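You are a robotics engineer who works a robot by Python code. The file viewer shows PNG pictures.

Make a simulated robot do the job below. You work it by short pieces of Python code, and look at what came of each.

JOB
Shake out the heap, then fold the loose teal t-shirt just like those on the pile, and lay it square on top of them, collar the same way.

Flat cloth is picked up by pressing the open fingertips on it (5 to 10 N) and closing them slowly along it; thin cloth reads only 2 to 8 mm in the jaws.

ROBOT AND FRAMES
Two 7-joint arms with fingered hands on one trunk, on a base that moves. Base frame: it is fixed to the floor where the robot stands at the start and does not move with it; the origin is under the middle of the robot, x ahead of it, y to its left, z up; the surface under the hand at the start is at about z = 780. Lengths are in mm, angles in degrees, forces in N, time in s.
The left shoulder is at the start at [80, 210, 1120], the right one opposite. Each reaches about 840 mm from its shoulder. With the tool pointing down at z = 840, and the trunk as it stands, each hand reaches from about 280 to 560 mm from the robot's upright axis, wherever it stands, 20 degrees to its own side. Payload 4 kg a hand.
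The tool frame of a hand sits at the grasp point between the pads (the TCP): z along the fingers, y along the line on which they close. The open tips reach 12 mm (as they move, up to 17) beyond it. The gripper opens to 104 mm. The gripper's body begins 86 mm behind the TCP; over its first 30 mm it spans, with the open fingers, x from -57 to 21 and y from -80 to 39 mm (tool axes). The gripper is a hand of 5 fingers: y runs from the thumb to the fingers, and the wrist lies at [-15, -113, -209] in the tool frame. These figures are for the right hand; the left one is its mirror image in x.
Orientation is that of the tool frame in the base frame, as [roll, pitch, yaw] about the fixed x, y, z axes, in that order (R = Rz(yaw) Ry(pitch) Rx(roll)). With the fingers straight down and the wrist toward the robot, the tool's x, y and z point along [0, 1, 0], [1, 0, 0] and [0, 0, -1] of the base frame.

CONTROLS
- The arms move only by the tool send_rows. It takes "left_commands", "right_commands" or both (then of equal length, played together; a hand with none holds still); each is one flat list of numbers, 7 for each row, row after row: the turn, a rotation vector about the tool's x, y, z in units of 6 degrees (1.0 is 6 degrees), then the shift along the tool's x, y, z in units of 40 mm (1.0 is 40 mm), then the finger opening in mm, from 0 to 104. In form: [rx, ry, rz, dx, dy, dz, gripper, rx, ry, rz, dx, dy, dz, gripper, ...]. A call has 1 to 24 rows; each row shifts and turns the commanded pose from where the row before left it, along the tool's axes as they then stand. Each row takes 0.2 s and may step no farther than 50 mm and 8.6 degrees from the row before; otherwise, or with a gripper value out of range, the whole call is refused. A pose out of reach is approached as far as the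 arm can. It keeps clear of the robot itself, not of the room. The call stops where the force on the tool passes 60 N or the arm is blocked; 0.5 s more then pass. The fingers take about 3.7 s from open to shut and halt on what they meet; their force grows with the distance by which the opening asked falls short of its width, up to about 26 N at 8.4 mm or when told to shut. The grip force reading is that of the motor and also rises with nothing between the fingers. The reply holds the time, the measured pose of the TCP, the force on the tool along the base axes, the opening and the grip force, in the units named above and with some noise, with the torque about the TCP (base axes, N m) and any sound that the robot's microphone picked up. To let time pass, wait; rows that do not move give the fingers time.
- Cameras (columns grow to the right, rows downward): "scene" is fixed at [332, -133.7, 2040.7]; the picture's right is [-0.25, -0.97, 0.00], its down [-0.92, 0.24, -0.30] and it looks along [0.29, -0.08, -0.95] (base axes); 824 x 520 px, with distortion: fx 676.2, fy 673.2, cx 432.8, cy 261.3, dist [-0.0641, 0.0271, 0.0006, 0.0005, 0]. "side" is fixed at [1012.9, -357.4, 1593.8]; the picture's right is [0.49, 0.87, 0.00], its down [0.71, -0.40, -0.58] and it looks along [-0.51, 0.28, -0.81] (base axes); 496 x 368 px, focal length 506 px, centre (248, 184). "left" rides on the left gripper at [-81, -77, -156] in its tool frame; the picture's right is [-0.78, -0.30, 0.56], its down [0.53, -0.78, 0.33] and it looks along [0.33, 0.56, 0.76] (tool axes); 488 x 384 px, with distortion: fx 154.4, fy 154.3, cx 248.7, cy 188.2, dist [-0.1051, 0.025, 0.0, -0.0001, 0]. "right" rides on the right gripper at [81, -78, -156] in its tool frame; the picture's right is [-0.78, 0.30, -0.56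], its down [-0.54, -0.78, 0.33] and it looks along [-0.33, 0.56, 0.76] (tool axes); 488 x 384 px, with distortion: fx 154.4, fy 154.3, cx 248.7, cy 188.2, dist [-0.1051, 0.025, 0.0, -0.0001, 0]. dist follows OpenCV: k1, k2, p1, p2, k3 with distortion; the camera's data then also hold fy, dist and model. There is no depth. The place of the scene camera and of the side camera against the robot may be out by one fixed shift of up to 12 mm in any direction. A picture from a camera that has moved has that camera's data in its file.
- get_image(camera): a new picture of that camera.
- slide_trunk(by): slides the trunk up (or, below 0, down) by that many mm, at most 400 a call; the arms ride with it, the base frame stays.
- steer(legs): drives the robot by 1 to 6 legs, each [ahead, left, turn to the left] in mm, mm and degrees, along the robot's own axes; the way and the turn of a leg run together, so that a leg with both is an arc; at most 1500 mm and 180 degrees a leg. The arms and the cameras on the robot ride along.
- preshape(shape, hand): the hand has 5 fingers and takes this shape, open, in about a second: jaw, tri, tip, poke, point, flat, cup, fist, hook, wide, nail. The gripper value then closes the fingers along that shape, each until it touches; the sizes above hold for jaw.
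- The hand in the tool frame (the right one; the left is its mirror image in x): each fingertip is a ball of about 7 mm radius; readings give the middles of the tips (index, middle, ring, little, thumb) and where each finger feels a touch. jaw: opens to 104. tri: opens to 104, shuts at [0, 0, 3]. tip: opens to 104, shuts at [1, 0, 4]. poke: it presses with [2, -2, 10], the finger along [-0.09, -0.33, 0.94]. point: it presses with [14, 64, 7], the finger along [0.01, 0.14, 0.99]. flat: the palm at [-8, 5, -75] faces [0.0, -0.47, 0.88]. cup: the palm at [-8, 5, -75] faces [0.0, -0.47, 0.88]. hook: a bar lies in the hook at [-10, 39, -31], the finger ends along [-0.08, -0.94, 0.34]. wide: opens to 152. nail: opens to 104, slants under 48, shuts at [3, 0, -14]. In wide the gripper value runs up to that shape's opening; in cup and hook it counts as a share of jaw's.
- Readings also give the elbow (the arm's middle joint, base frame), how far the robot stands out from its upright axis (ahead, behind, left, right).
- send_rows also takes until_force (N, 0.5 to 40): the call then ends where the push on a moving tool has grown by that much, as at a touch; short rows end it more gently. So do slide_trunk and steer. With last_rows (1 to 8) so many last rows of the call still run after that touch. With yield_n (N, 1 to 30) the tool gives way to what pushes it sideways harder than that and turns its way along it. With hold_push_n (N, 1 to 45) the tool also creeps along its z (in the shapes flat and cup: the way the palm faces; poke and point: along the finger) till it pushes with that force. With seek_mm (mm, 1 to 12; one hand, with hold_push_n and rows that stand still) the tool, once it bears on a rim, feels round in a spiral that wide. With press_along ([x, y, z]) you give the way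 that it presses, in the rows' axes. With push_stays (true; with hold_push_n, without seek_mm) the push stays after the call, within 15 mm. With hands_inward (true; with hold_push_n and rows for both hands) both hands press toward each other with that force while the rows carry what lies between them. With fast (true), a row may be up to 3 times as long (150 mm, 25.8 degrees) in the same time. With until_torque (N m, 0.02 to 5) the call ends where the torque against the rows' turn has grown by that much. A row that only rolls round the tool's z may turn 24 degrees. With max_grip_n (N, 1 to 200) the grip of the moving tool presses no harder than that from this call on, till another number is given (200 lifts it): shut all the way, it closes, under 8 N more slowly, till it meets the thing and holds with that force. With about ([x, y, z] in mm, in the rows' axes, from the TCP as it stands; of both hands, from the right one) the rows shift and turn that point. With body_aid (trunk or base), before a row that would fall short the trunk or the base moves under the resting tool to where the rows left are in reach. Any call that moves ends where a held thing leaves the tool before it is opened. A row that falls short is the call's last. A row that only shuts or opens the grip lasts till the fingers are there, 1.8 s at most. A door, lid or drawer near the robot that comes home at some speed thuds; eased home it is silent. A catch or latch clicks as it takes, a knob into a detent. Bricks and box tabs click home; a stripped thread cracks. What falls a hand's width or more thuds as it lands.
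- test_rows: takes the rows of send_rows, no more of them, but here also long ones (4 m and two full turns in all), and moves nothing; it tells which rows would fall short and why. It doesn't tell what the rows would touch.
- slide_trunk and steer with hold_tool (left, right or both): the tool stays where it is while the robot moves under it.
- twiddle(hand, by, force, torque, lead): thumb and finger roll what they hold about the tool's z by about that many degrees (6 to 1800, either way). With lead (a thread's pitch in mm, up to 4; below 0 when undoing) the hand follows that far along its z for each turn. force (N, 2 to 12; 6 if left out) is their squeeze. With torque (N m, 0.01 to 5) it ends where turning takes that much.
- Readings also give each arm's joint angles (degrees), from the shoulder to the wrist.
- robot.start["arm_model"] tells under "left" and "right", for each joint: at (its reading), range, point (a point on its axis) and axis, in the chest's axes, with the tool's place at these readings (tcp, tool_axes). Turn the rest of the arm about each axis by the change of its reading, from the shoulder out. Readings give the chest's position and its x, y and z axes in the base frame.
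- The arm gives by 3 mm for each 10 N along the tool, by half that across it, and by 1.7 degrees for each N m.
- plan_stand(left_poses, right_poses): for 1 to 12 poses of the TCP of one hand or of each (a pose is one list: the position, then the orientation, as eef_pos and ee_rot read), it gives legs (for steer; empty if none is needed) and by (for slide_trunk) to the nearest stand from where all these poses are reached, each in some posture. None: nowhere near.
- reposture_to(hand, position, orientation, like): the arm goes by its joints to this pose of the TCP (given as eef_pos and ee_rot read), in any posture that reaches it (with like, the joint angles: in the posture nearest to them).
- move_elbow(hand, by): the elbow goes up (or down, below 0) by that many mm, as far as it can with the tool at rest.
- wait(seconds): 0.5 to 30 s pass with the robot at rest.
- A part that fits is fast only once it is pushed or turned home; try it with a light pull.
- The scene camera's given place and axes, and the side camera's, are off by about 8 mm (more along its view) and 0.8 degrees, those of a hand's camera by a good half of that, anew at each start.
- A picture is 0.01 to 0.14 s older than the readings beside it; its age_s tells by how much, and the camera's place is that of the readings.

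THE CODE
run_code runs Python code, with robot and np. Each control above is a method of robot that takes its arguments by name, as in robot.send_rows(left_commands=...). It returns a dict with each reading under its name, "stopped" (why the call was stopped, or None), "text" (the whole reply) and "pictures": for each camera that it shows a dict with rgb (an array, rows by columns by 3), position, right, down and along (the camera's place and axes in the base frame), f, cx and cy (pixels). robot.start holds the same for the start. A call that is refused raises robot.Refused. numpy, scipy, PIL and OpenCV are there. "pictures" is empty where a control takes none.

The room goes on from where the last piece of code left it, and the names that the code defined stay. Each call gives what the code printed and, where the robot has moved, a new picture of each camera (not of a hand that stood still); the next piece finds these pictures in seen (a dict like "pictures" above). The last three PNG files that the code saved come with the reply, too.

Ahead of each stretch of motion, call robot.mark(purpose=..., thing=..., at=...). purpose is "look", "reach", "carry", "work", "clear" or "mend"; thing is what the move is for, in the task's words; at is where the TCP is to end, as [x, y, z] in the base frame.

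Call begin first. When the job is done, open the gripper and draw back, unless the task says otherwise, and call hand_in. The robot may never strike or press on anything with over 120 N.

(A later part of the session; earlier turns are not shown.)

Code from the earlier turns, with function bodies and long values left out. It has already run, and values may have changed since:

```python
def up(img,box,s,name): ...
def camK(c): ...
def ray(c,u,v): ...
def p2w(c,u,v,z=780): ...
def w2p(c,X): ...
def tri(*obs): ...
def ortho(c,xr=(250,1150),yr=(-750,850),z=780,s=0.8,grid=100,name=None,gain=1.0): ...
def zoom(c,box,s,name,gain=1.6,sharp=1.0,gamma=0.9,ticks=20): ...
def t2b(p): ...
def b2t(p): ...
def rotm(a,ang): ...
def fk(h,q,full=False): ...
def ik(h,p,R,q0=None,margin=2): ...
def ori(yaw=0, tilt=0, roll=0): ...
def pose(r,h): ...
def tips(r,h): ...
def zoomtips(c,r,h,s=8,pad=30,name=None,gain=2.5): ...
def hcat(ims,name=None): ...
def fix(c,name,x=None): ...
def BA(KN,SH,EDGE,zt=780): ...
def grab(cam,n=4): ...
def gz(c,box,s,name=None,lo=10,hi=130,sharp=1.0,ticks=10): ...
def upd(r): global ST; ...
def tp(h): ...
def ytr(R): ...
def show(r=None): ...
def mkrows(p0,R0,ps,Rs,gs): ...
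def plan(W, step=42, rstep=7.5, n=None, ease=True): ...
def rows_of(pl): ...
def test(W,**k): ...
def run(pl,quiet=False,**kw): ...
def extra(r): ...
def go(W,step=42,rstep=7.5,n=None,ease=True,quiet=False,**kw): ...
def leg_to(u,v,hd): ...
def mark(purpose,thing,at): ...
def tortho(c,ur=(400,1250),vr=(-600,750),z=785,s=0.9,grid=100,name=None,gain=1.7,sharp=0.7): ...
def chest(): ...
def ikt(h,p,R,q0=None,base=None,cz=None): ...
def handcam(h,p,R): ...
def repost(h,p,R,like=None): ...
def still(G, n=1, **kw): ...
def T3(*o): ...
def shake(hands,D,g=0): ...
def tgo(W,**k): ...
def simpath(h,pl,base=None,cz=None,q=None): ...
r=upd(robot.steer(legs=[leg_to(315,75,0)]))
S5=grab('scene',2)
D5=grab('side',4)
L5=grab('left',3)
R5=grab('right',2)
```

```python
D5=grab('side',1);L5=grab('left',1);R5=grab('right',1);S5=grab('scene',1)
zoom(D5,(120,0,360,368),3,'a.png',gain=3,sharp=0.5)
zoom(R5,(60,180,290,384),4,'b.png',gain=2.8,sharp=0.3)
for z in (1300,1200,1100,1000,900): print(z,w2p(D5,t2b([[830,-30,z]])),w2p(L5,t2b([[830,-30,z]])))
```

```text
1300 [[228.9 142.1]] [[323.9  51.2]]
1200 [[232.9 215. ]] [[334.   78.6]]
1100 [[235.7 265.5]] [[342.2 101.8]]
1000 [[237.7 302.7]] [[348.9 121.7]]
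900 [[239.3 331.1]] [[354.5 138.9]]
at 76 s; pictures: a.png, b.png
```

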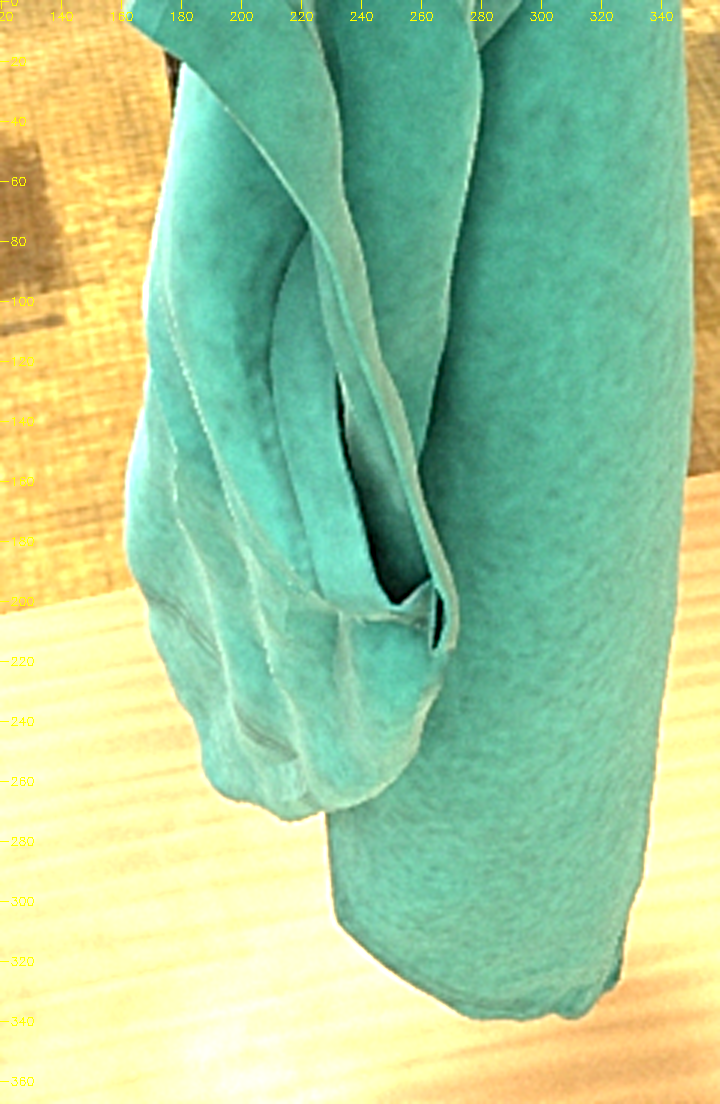

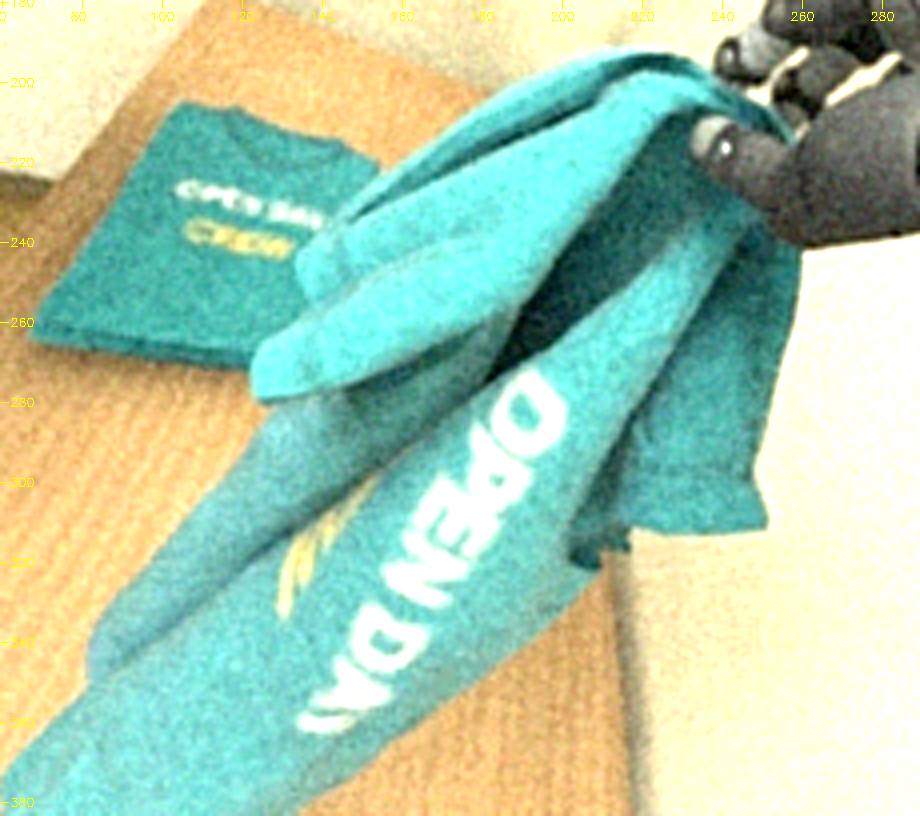

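```python
mark('work','loose teal t-shirt: shake it out',[788,15,1545])
r=shake(['right'],[(0,0,85),(0,0,-45),(0,0,90),(0,0,-45),(0,0,90),(0,0,-45),(0,0,15),(0,0,15)])
D5=grab('side',1);L5=grab('left',1);R5=grab('right',1);S5=grab('scene',1)
hcat([zoom(D5,(120,0,360,368),3,None,gain=3,sharp=0.5),zoom(L5,(270,0,400,200),5,None,gain=2.4,sharp=0.3)],'a.png');
```

```text
8 rows
l [ 725.9  592.9 1323.7] ytr [-44.9  20.   -0.3] g 103.6 gf 0.0 F [-2.7  1.1 -2. ] q [90, 88, -60, 57, 128, -96, -66]
r [ 786.5   14.9 1545.6] ytr [75.  35.  -0.1] g 2.1 gf 26.4 F [-1.9 -1.9  2.2] q [26, 93, -22, 76, 102, -89, -15]
t 79.7 base [313.8  73.4] 0.1 chest z 1379.3
  | right joints allow a turn about the tool's z of: [60.0, -60.0]
at 80 s; pictures: scene, right, side, a.png
```

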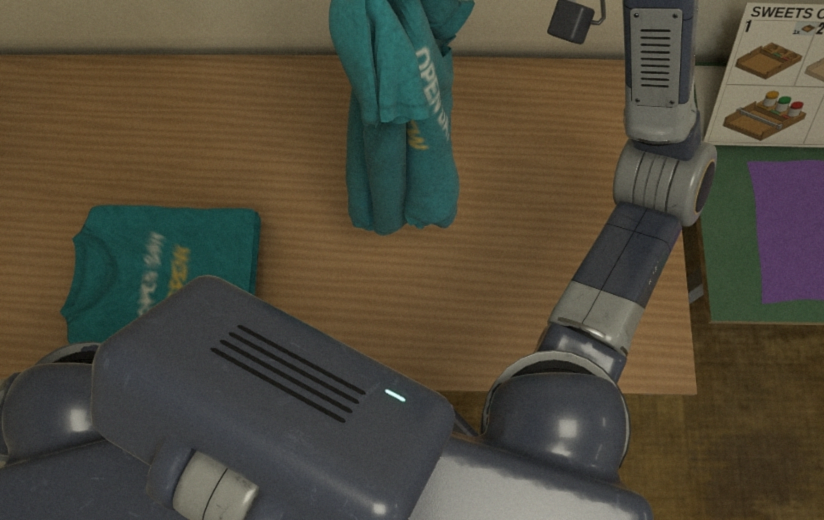

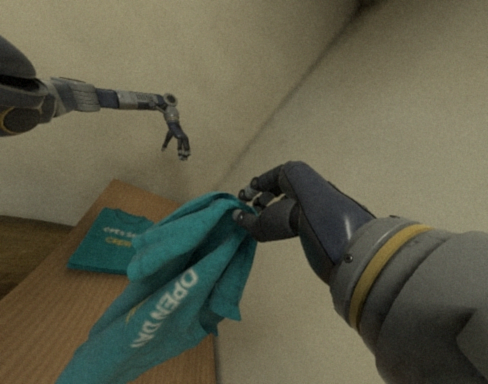

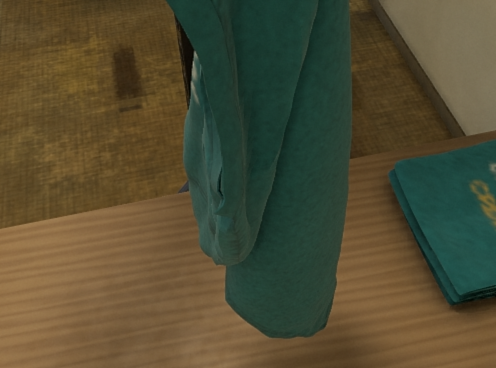

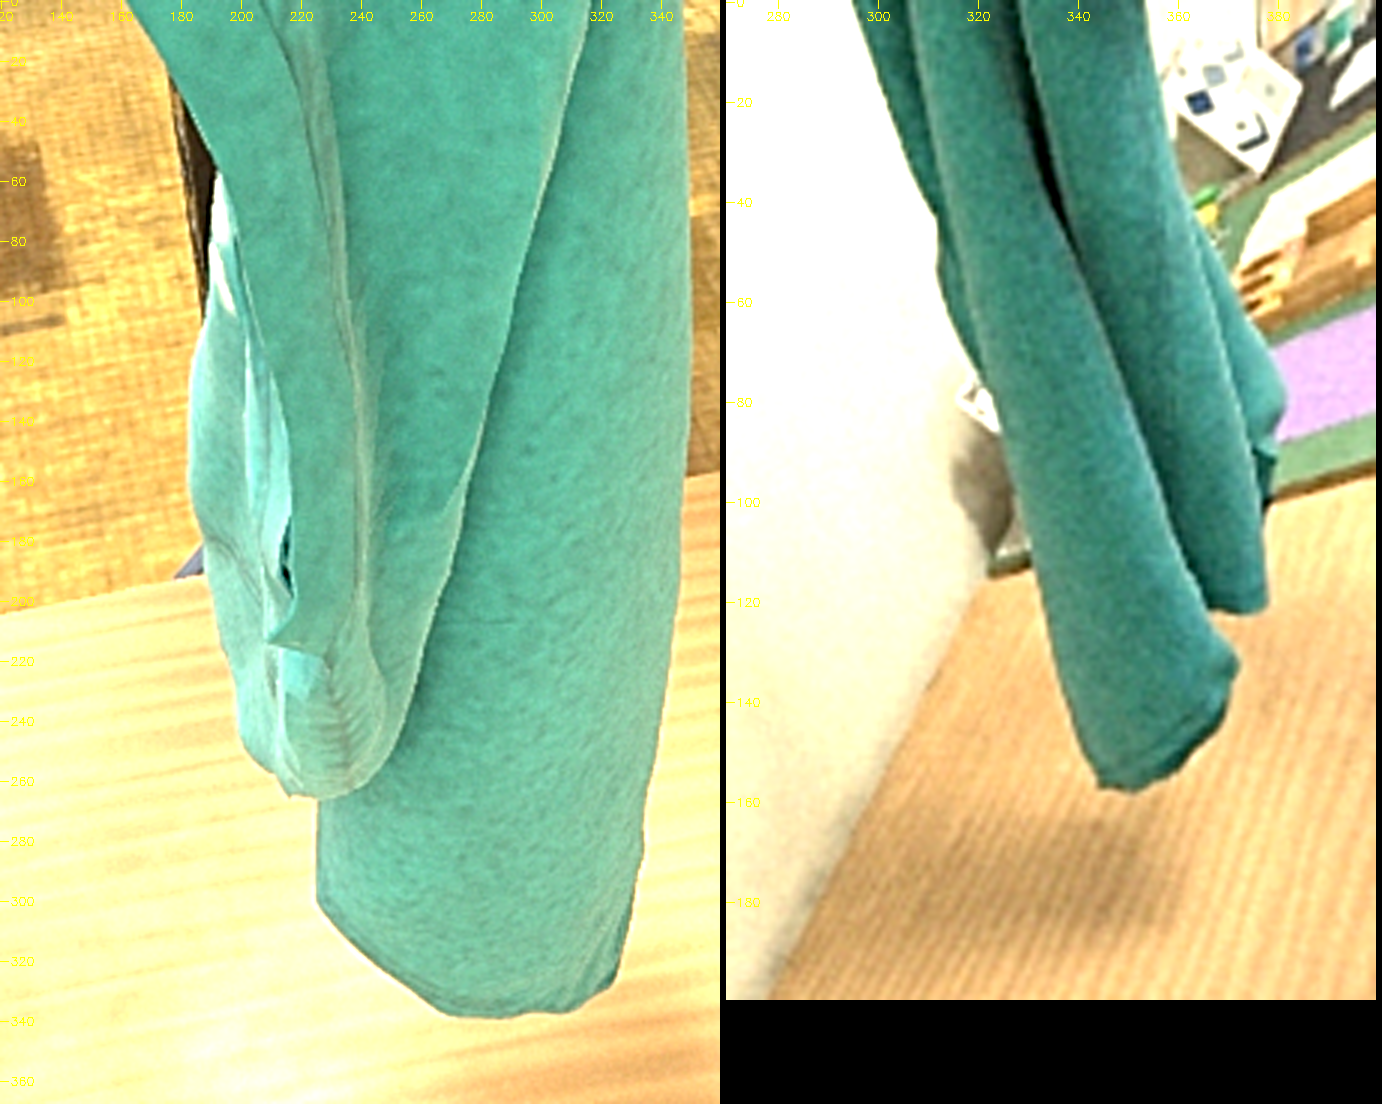

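```python
S5=grab('scene',1);D5=grab('side',1);R5=grab('right',1);L5=grab('left',1)
gz(S5,(320,0,490,250),5,'a.png',lo=15,hi=120,sharp=0.3)
gz(D5,(150,130,300,290),7,'b.png',lo=15,hi=110,sharp=0.3)
gz(L5,(330,40,400,140),9,'c.png',lo=10,hi=110,sharp=0.3);
```

```text
at 82 s; pictures: a.png, b.png, c.png
```

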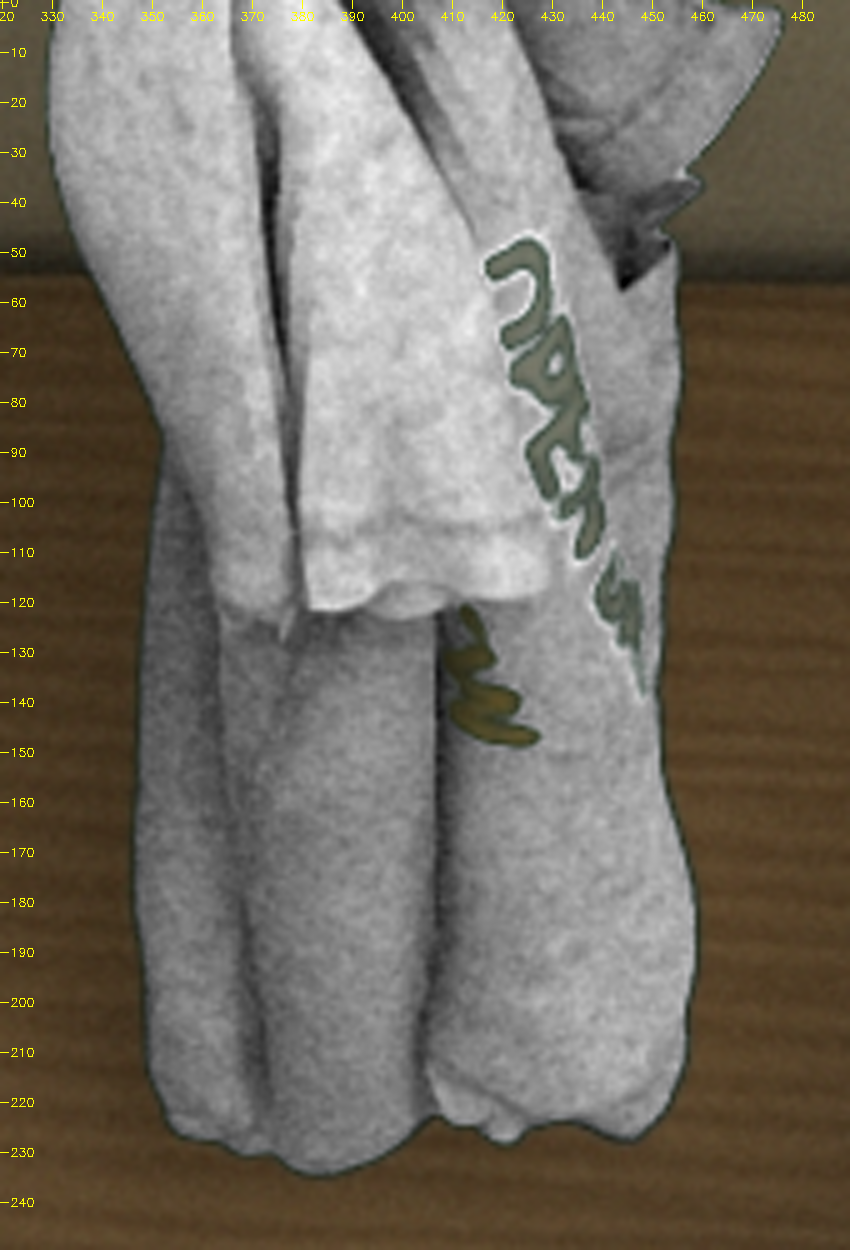

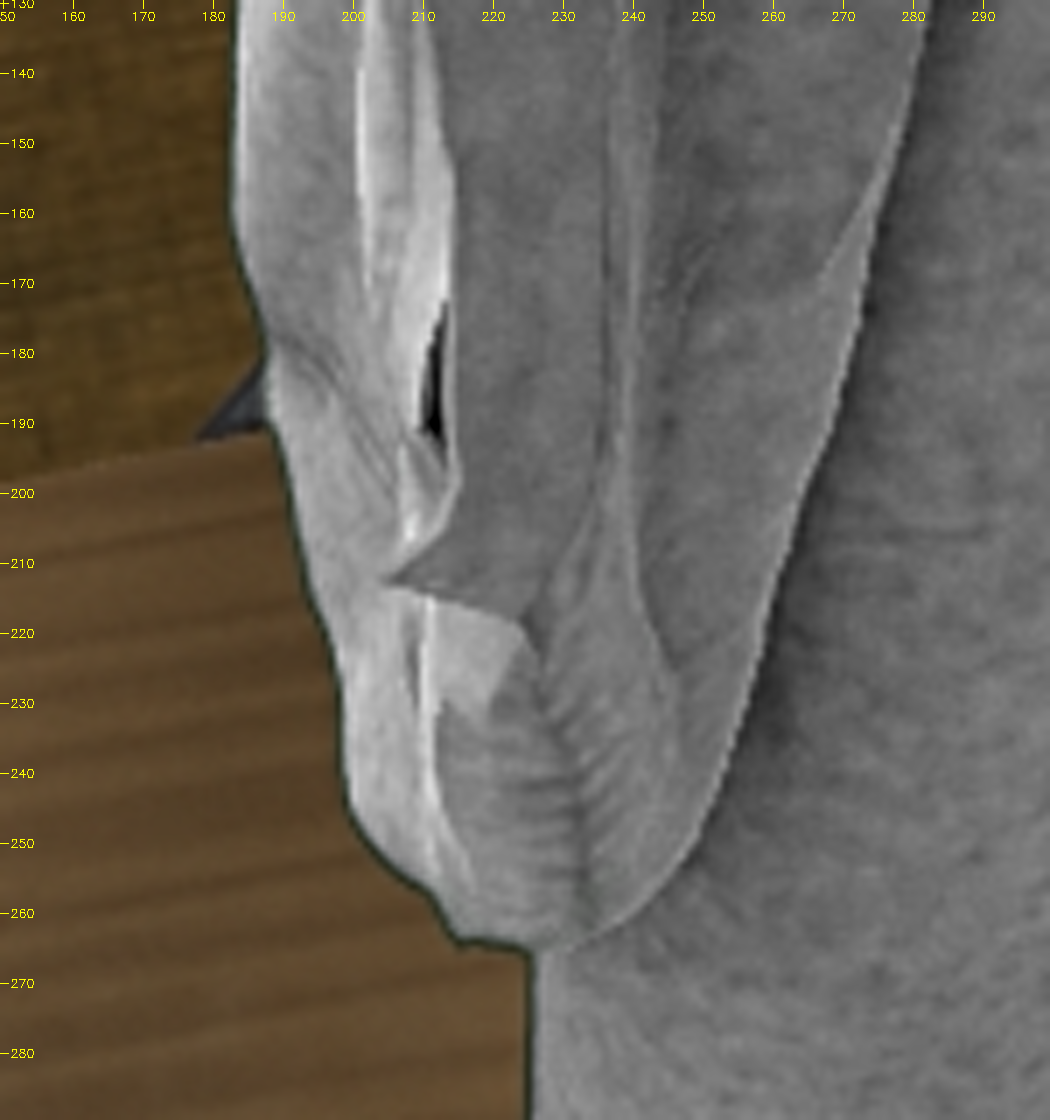

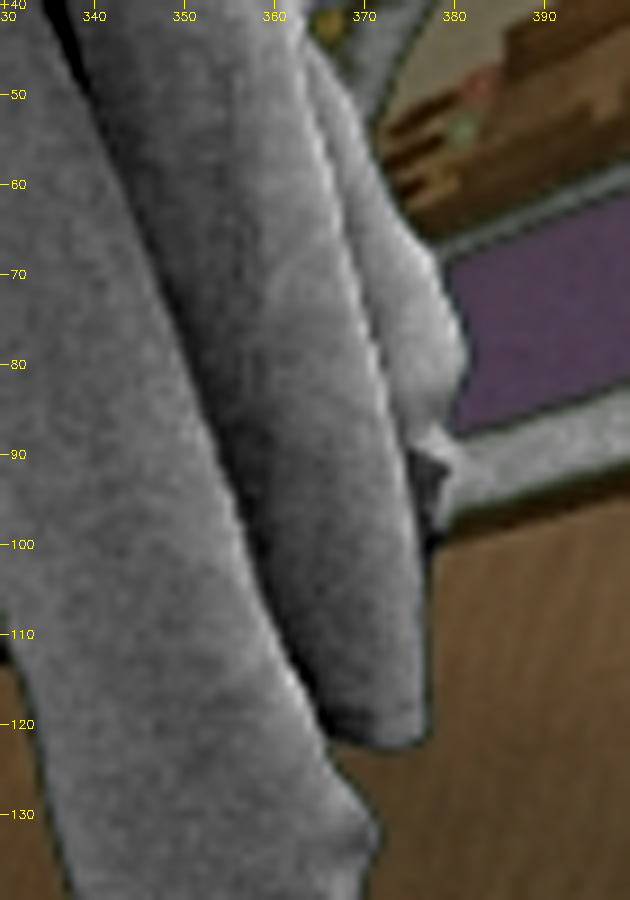

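```python
print('cuff?',T3((S5,420,227),(L5,377,100)),T3((S5,407,220),(L5,378,91)))
print('bulge',T3((S5,440,226),(L5,381,80)))
print('mid lobe',T3((S5,385,234),(L5,375,122)))
for z in (1250,1200,1150,1100,1050,1000):
    print(z,'neck',b2t(p2w(D5,205,212,z)),'bottom',b2t(p2w(D5,225,265,z)),'seam',b2t(p2w(D5,195,185,z)), 'hem',b2t(p2w(D5,290,338,z-200)))
print('neck',T3((D5,205,212),(S5,459,36)),T3((D5,205,212),(L5,312,52)))
print('hem',T3((D5,290,338),(L5,350,157)))
```

```text
cuff? ([710.0, -5.0, 1079.0], [2.3, 2.3]) ([702.0, 13.0, 1121.0], [0.5, 0.5])
bulge ([694.0, -35.0, 1129.0], [3.6, 3.6])
mid lobe ([715.0, 51.0, 1029.0], [2.2, 2.2])
1250 neck [ 852.9  -56.1 1250. ] bottom [ 901.1  -50.7 1250. ] seam [ 825.6  -58.9 1250. ] hem [ 902.1   11.2 1050. ]
1200 neck [ 820.8  -53.6 1200. ] bottom [ 876.3  -47.4 1200. ] seam [ 789.4  -56.9 1200. ] hem [ 886.7   19.  1000. ]
1150 neck [ 788.8  -51.1 1150. ] bottom [ 851.4  -44.1 1150. ] seam [ 753.3  -54.8 1150. ] hem [871.3  26.9 950. ]
1100 neck [ 756.7  -48.5 1100. ] bottom [ 826.6  -40.8 1100. ] seam [ 717.1  -52.7 1100. ] hem [855.9  34.8 900. ]
1050 neck [ 724.6  -46.  1050. ] bottom [ 801.8  -37.5 1050. ] seam [ 680.9  -50.7 1050. ] hem [840.5  42.7 850. ]
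1000 neck [ 692.5  -43.5 1000. ] bottom [ 777.   -34.2 1000. ] seam [ 644.7  -48.6 1000. ] hem [825.1  50.5 800. ]
neck ([887.0, -57.0, 1303.0], [1.5, 1.5]) ([885.0, -61.0, 1309.0], [5.3, 5.3])
hem ([843.0, 43.0, 854.0], [1.6, 1.6])
at 82 s; pictures: none, as the robot has not moved
```

```python
mark('carry','loose teal t-shirt: rest it so that the other shoulder lies on top',[630,-20,950])
q=None
for p,o in [([905,0,1410],(92,35)),([850,-5,1250],(92,28)),([740,-15,1080],(88,18)),([630,-20,950],(80,8))]:
    a=ikt('right',p,ori(*o),q,cz=1230);q=a[0];print(p,a)
r=tgo({'right':[([905,0,1560],ori(92,35),0)]},step=30)
if r:
    r=upd(robot.slide_trunk(by=-150))
    r=tgo({'right':[([860,-5,1260],ori(92,28),0),([750,-15,1080],ori(88,18),0),([630,-20,950],ori(80,8),0)]},step=38)
```

```text
[905, 0, 1410] (array([   9.,  116.,  -23.,    4.,  103., -105.,  -64.]), np.float64(8.5), array([ 665., -189., 1346.]))
[850, -5, 1250] (array([  21.,   81.,  -26.,   58.,  102., -101.,  -49.]), np.float64(0.0), array([ 665., -248., 1168.]))
[740, -15, 1080] (array([  34.,   49.,  -36.,   99.,   89., -101.,  -42.]), np.float64(0.0), array([ 563., -268., 1021.]))
[630, -20, 950] (array([  48.,    9.,  -44.,  124.,   56., -111.,  -53.]), np.float64(0.0), array([ 404., -170.,  932.]))
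NOT RUN 5 rows: right hand would fall short: row 5 (row 5: the arm would meet the robot's body; short by 14.0 mm and 2.0 degrees; the last pose is in reach with the trunk moved by 50.0 mm; with body_aid the robot looks for a place from which the rows are in reach)
at 82 s; pictures: scene, side
```

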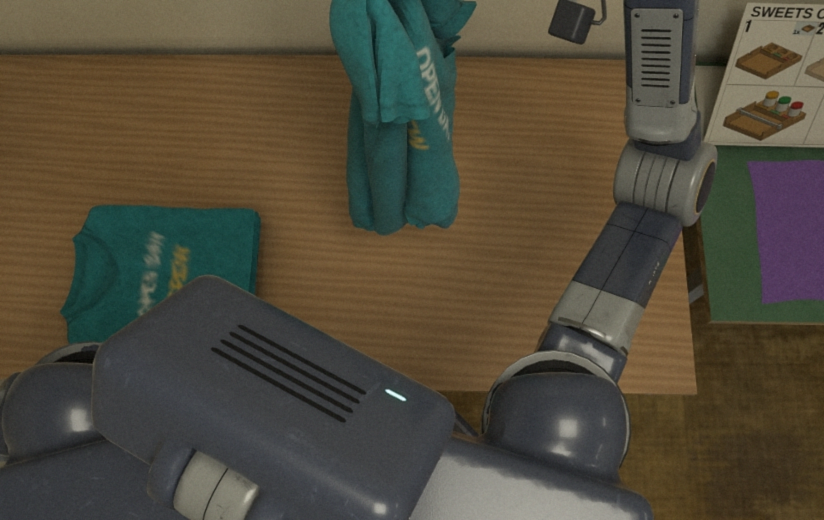

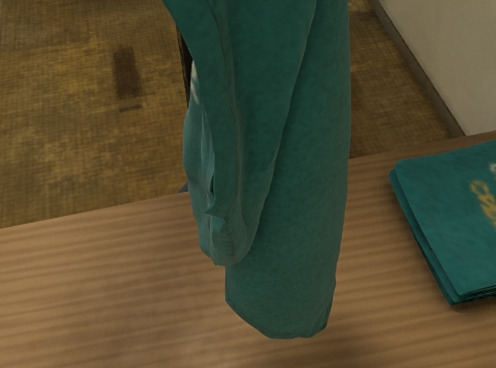

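```python
mark('carry','loose teal t-shirt: rest it so that the other shoulder lies on top',[660,0,1000])
r=tgo({'right':[([890,0,1510],ori(85,36),0)]},step=30)
if r:
    r=upd(robot.slide_trunk(by=-140))
    r=tgo({'right':[([850,0,1250],ori(85,28),0),([760,0,1100],ori(82,22),0),([660,0,1000],ori(75,15),0)]},step=38)
```

```text
5 rows
l [ 726.2  592.6 1323.7] ytr [-44.9  19.9  -0.3] g 103.6 gf 0.0 F [-2.5  0.5 -1.6] q [90, 88, -60, 57, 128, -96, -66]
r [ 891.5   -0.6 1509. ] ytr [84.8 35.9  0. ] g 2.1 gf 26.3 F [-5.5 -0.8  1.5] q [17, 96, -22, 41, 103, -96, -47]
t 84.1 base [313.8  73.4] 0.1 chest z 1379.3
  | right joints allow a turn about the tool's z of: [100.0, -20.0]
12 rows
l [ 726.7  592.  1183.9] ytr [-44.9  19.9  -0.3] g 103.6 gf 0.2 F [-3.9 -0.9 -2.5] q [89, 88, -61, 57, 128, -96, -66]
r [660.3   1.2 999.5] ytr [74.9 15.4  0.2] g 1.8 gf 26.1 F [-2.4 -1.   2.2] q [52, 19, -52, 124, 66, -99, -41]
t 89.7 base [313.8  73.4] 0.1 chest z 1239.8
  | right joints allow a turn about the tool's z of: [90.0, -190.0]
at 90 s; pictures: scene, right, left, side
```

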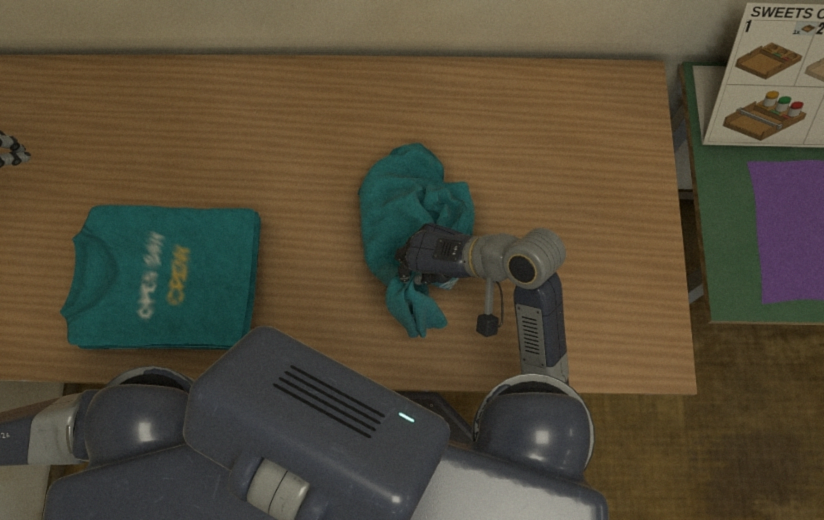

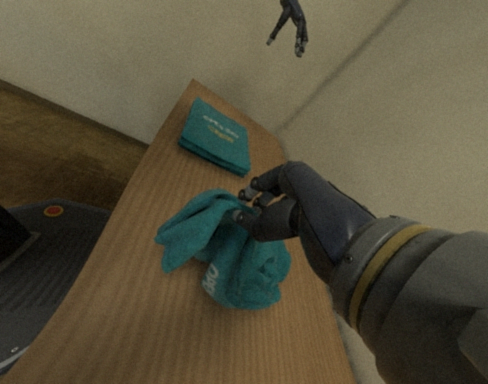

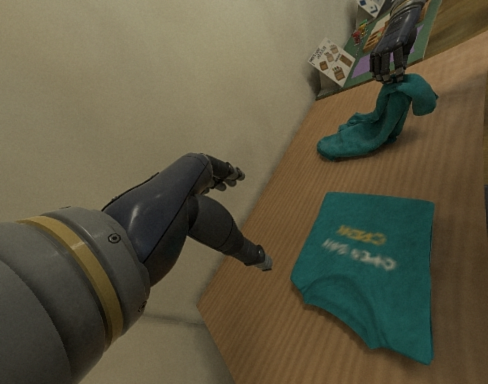

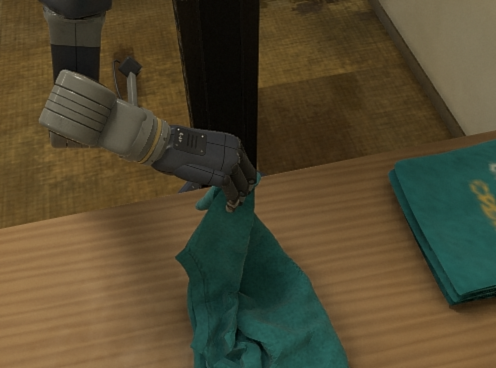

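```python
show()
S6=grab('scene',5);D6=grab('side',4);R6=grab('right',4);L6=grab('left',3)
gz(S6,(350,135,490,270),7,'a.png',lo=15,hi=110,sharp=0.8)
gz(D6,(160,190,360,368),5,'b.png',lo=15,hi=110,sharp=0.8)
hcat([gz(R6,(190,215,305,320),6,None,lo=15,hi=110,sharp=0.6),gz(L6,(310,70,440,170),5,None,lo=10,hi=110,sharp=0.6)],'c.png');
```

```text
l [ 726.7  592.  1183.9] ytr [-44.9  19.9  -0.3] g 103.6 gf 0.2 F [-3.9 -0.9 -2.5] q [89, 88, -61, 57, 128, -96, -66]
r [660.3   1.2 999.5] ytr [74.9 15.4  0.2] g 1.8 gf 26.1 F [-2.4 -1.   2.2] q [52, 19, -52, 124, 66, -99, -41]
t 89.7 base [313.8  73.4] 0.1 chest z 1239.8
at 91 s; pictures: a.png, b.png, c.png
```

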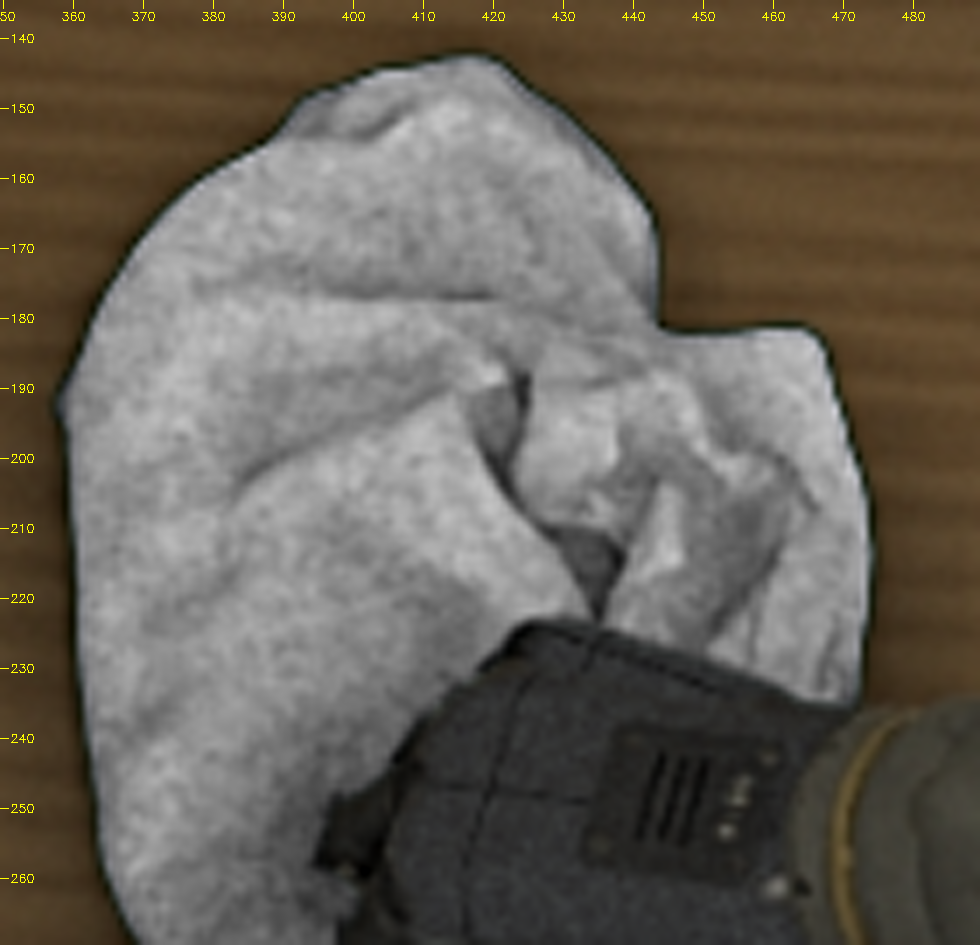

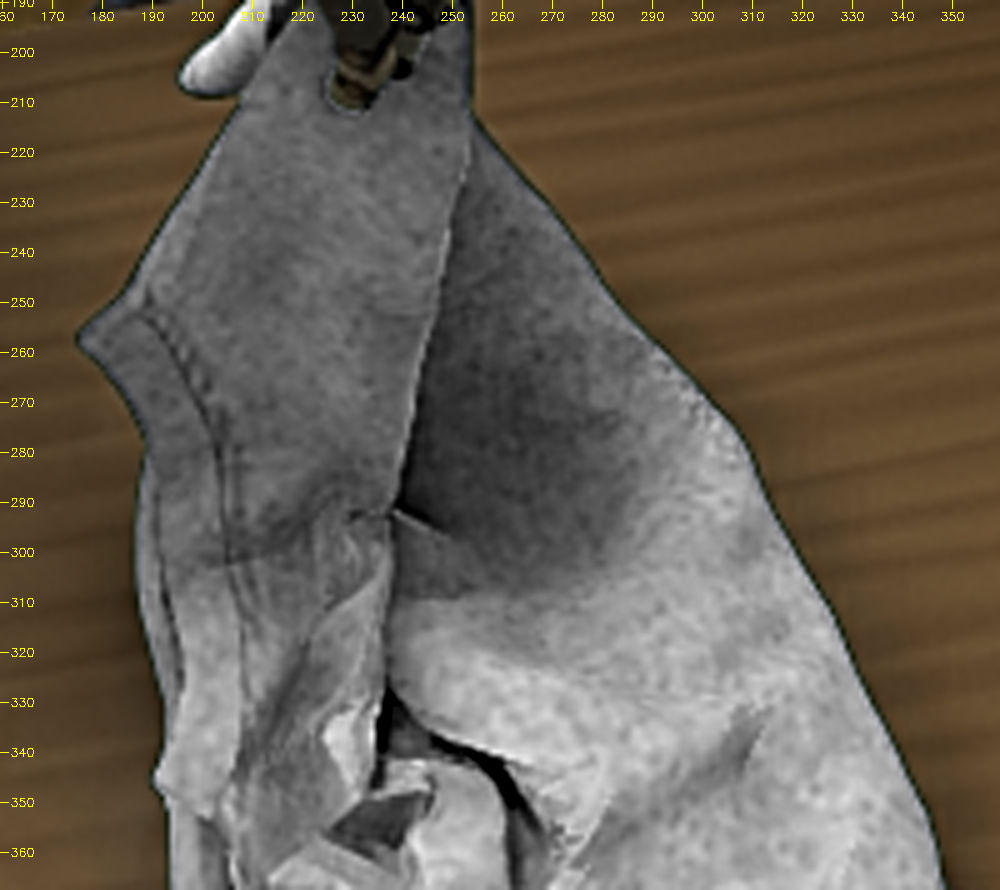

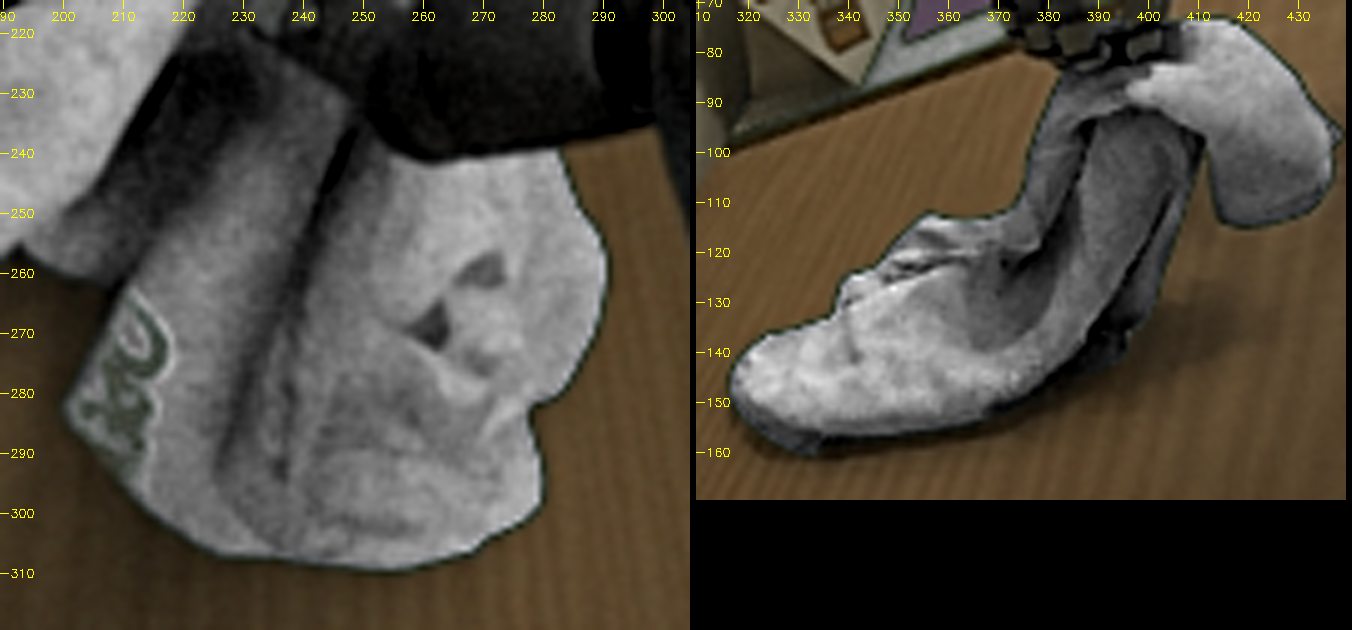

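```python
print('corner',T3((S6,466,183),(R6,279,300)))
print('notch',T3((S6,444,181),(R6,278,283)))
print('l neck',T3((S6,473,213),(D6,191,346)),T3((D6,191,346),(R6,256,309)))
print('tri dark',T3((S6,433,215),(D6,237,353),(R6,261,269)))
print('bump',T3((S6,445,211),(D6,228,340)))
print('r neck',T3((D6,176,257),(R6,238,293)))
tortho(S6,ur=(680,1020),vr=(-180,160),z=815,s=3,grid=20,name='a.png',gain=2.2);
```

```text
corner ([902.0, -85.0, 810.0], [0.6, 0.6])
notch ([905.0, -44.0, 812.0], [1.4, 1.4])
l neck ([819.0, -98.0, 857.0], [1.3, 1.3]) ([809.0, -99.0, 827.0], [1.3, 1.3])
tri dark ([832.0, -25.0, 826.0], [5.8, 12.1, 9.3])
bump ([823.0, -45.0, 855.0], [0.8, 0.8])
r neck ([704.0, -85.0, 916.0], [10.7, 10.7])
at 91 s; pictures: a.png
```

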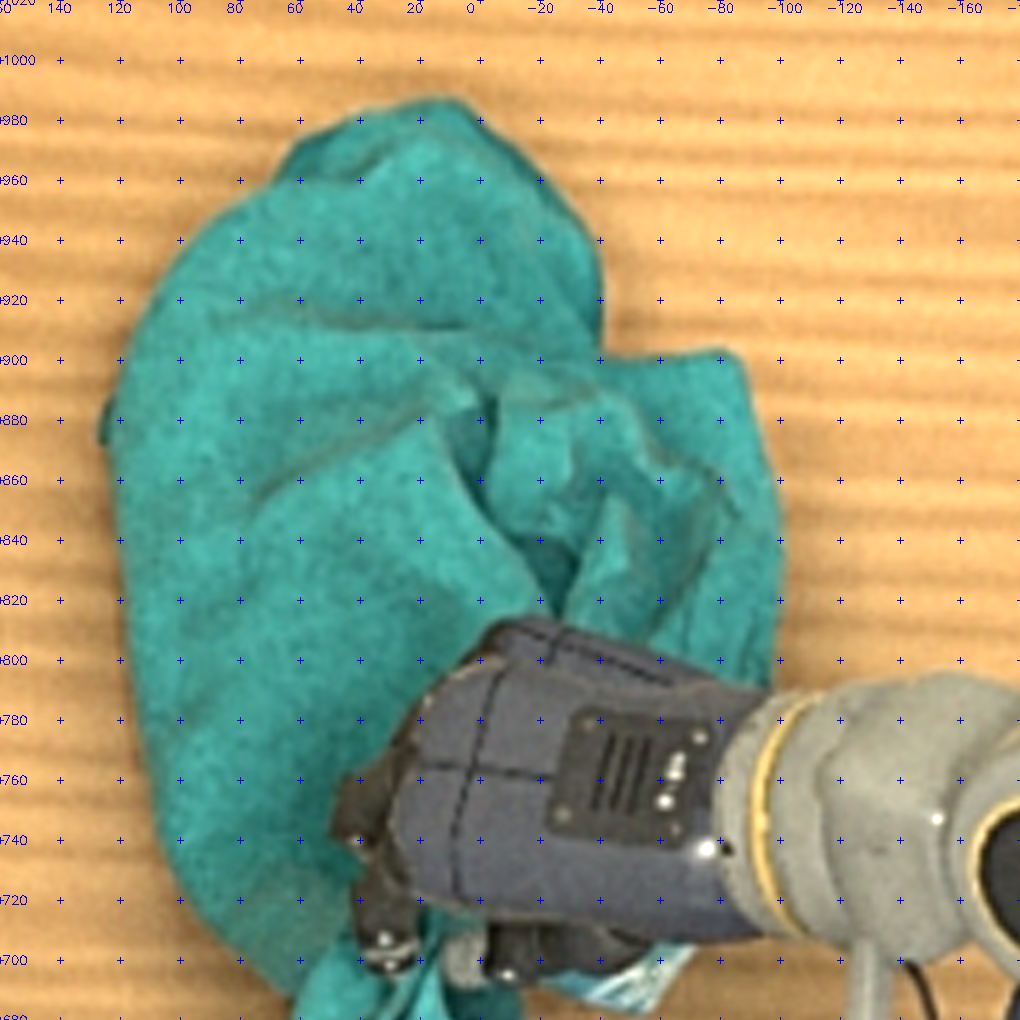

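```python
mark('reach','other shoulder of the loose teal t-shirt',[887,-78,800])
print(ikt('left',[887,-78,800],ori(-63,0),[20,70,-70,40,60,-70,0]))
r=tgo({'left':[([850,220,1020],ori(-55,10),48),([885,-40,900],ori(-63,2),48),([887,-78,855],ori(-63,0),48)]},step=42)
if r:
    L7=grab('left',4);S7=grab('scene',2)
    gz(L7,(190,120,370,290),6,'a.png',lo=10,hi=110,sharp=0.6)
    print(w2p(L7,t2b([[902,-85,810],[905,-44,812],[815,-98,845],[887,-78,810]])))
```

```text
(array([-15.,  59., -64.,  29.,  72., -41., -32.]), np.float64(0.0), array([ 641.,  236., 1077.]))
19 rows
l [887.  -77.  854.4] ytr [-63.   -0.   -0.1] g 47.9 gf 0.1 F [-3.8  1.  -1.4] q [-7, 70, -90, 42, 88, -40, -20]
r [660.5  -0.3 999.9] ytr [74.9 15.1  0.2] g 1.8 gf 26.1 F [-2.2 -1.3  3.1] q [51, 19, -52, 124, 65, -99, -40]
t 96.1 base [313.8  73.4] 0.1 chest z 1239.9
  | left joints allow a turn about the tool's z of: [30.0, 0.0]
[[256.6 214.9]
 [251.9 243.1]
 [311.2 194. ]
 [265.3 219.5]]
at 96 s; pictures: scene, left, side, a.png
```

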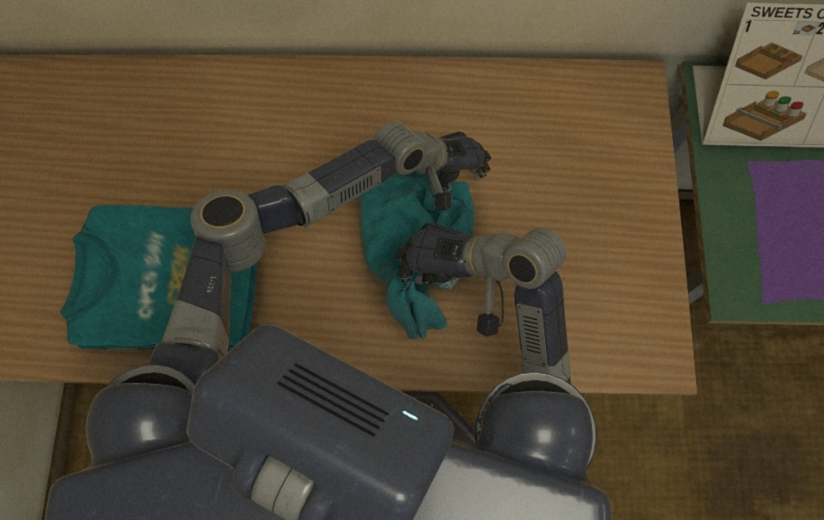

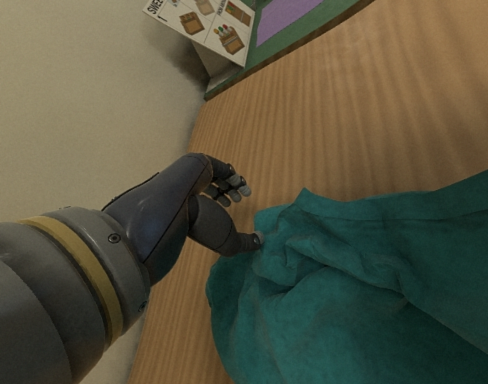

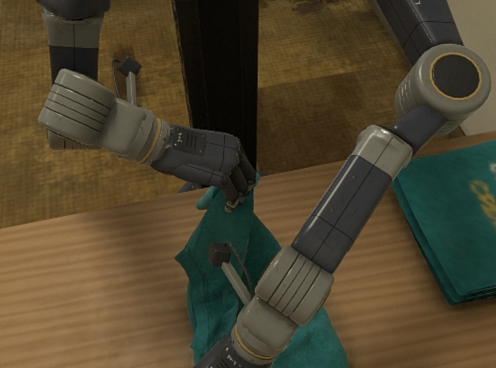

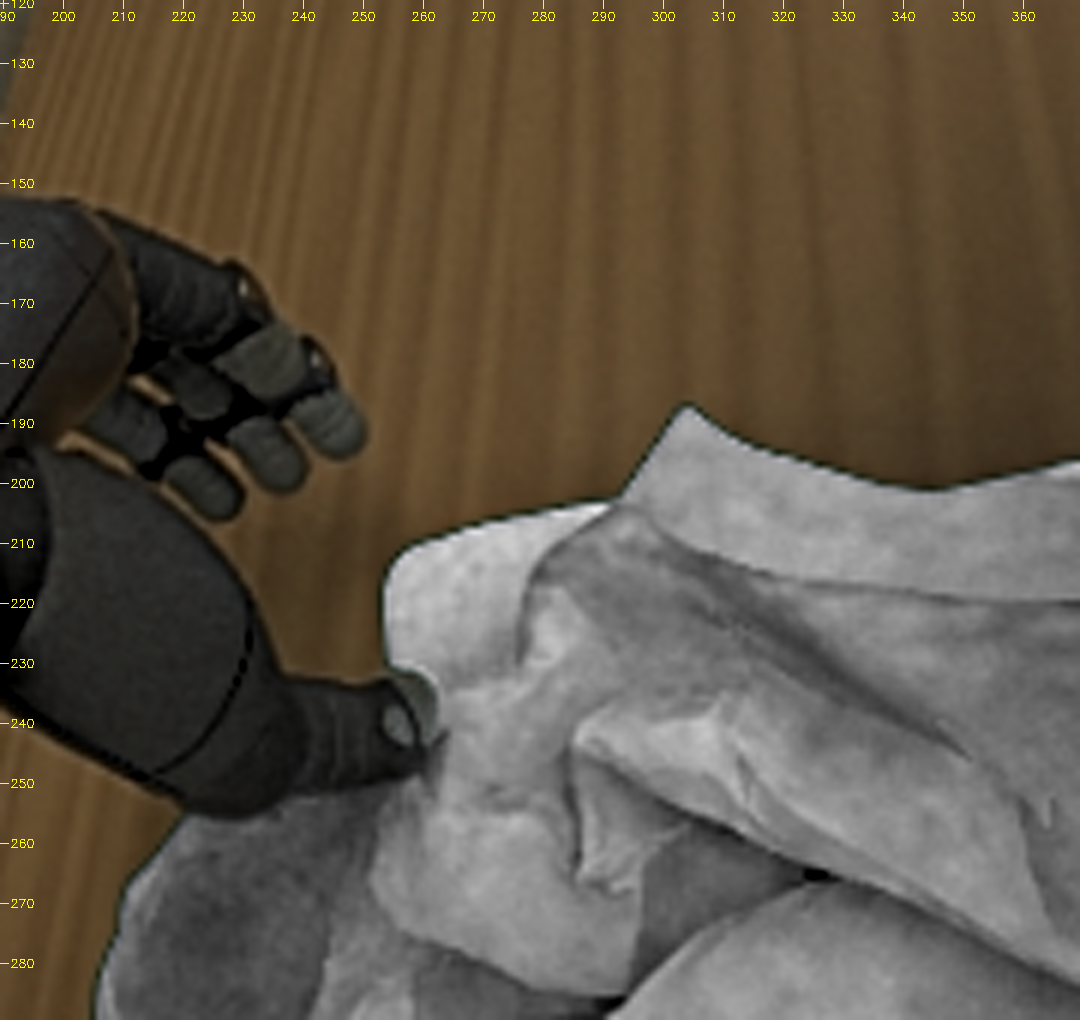

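```python
for a,b in [((293,203),(466,207)),((278,217),(461,200)),((276,231),(452,198)),((262,235),(446,188)),((256,213),(466,183)),((286,242),(444,203)),((290,266),(435,208)),((253,266),(427,184))]:
    print(a,T3((L7,*a),(S6,*b)))
print(T3((L7,304,187),(D6,191,346)),T3((L7,304,187),(S6,473,213)))
D7=grab('side',2)
gz(L7,(240,180,330,290),10,'a.png',lo=25,hi=100,sharp=1.0)
gz(S6,(415,170,480,235),14,'b.png',lo=50,hi=100,sharp=1.0);
```

```text
(293, 203) ([828.0, -84.0, 866.0], [0.1, 0.1])
(278, 217) ([852.0, -75.0, 843.0], [0.8, 0.8])
(276, 231) ([849.0, -57.0, 858.0], [0.3, 0.3])
(262, 235) ([870.0, -50.0, 852.0], [4.2, 4.2])
(256, 213) ([897.0, -85.0, 821.0], [0.1, 0.1])
(286, 242) ([806.0, -43.0, 939.0], [1.8, 1.8])
(290, 266) ([839.0, -25.0, 835.0], [1.8, 1.8])
(253, 266) ([904.0, -11.0, 803.0], [2.8, 2.8])
([819.0, -100.0, 859.0], [1.1, 1.1]) ([815.0, -97.0, 870.0], [0.9, 0.9])
at 96 s; pictures: a.png, b.png
```

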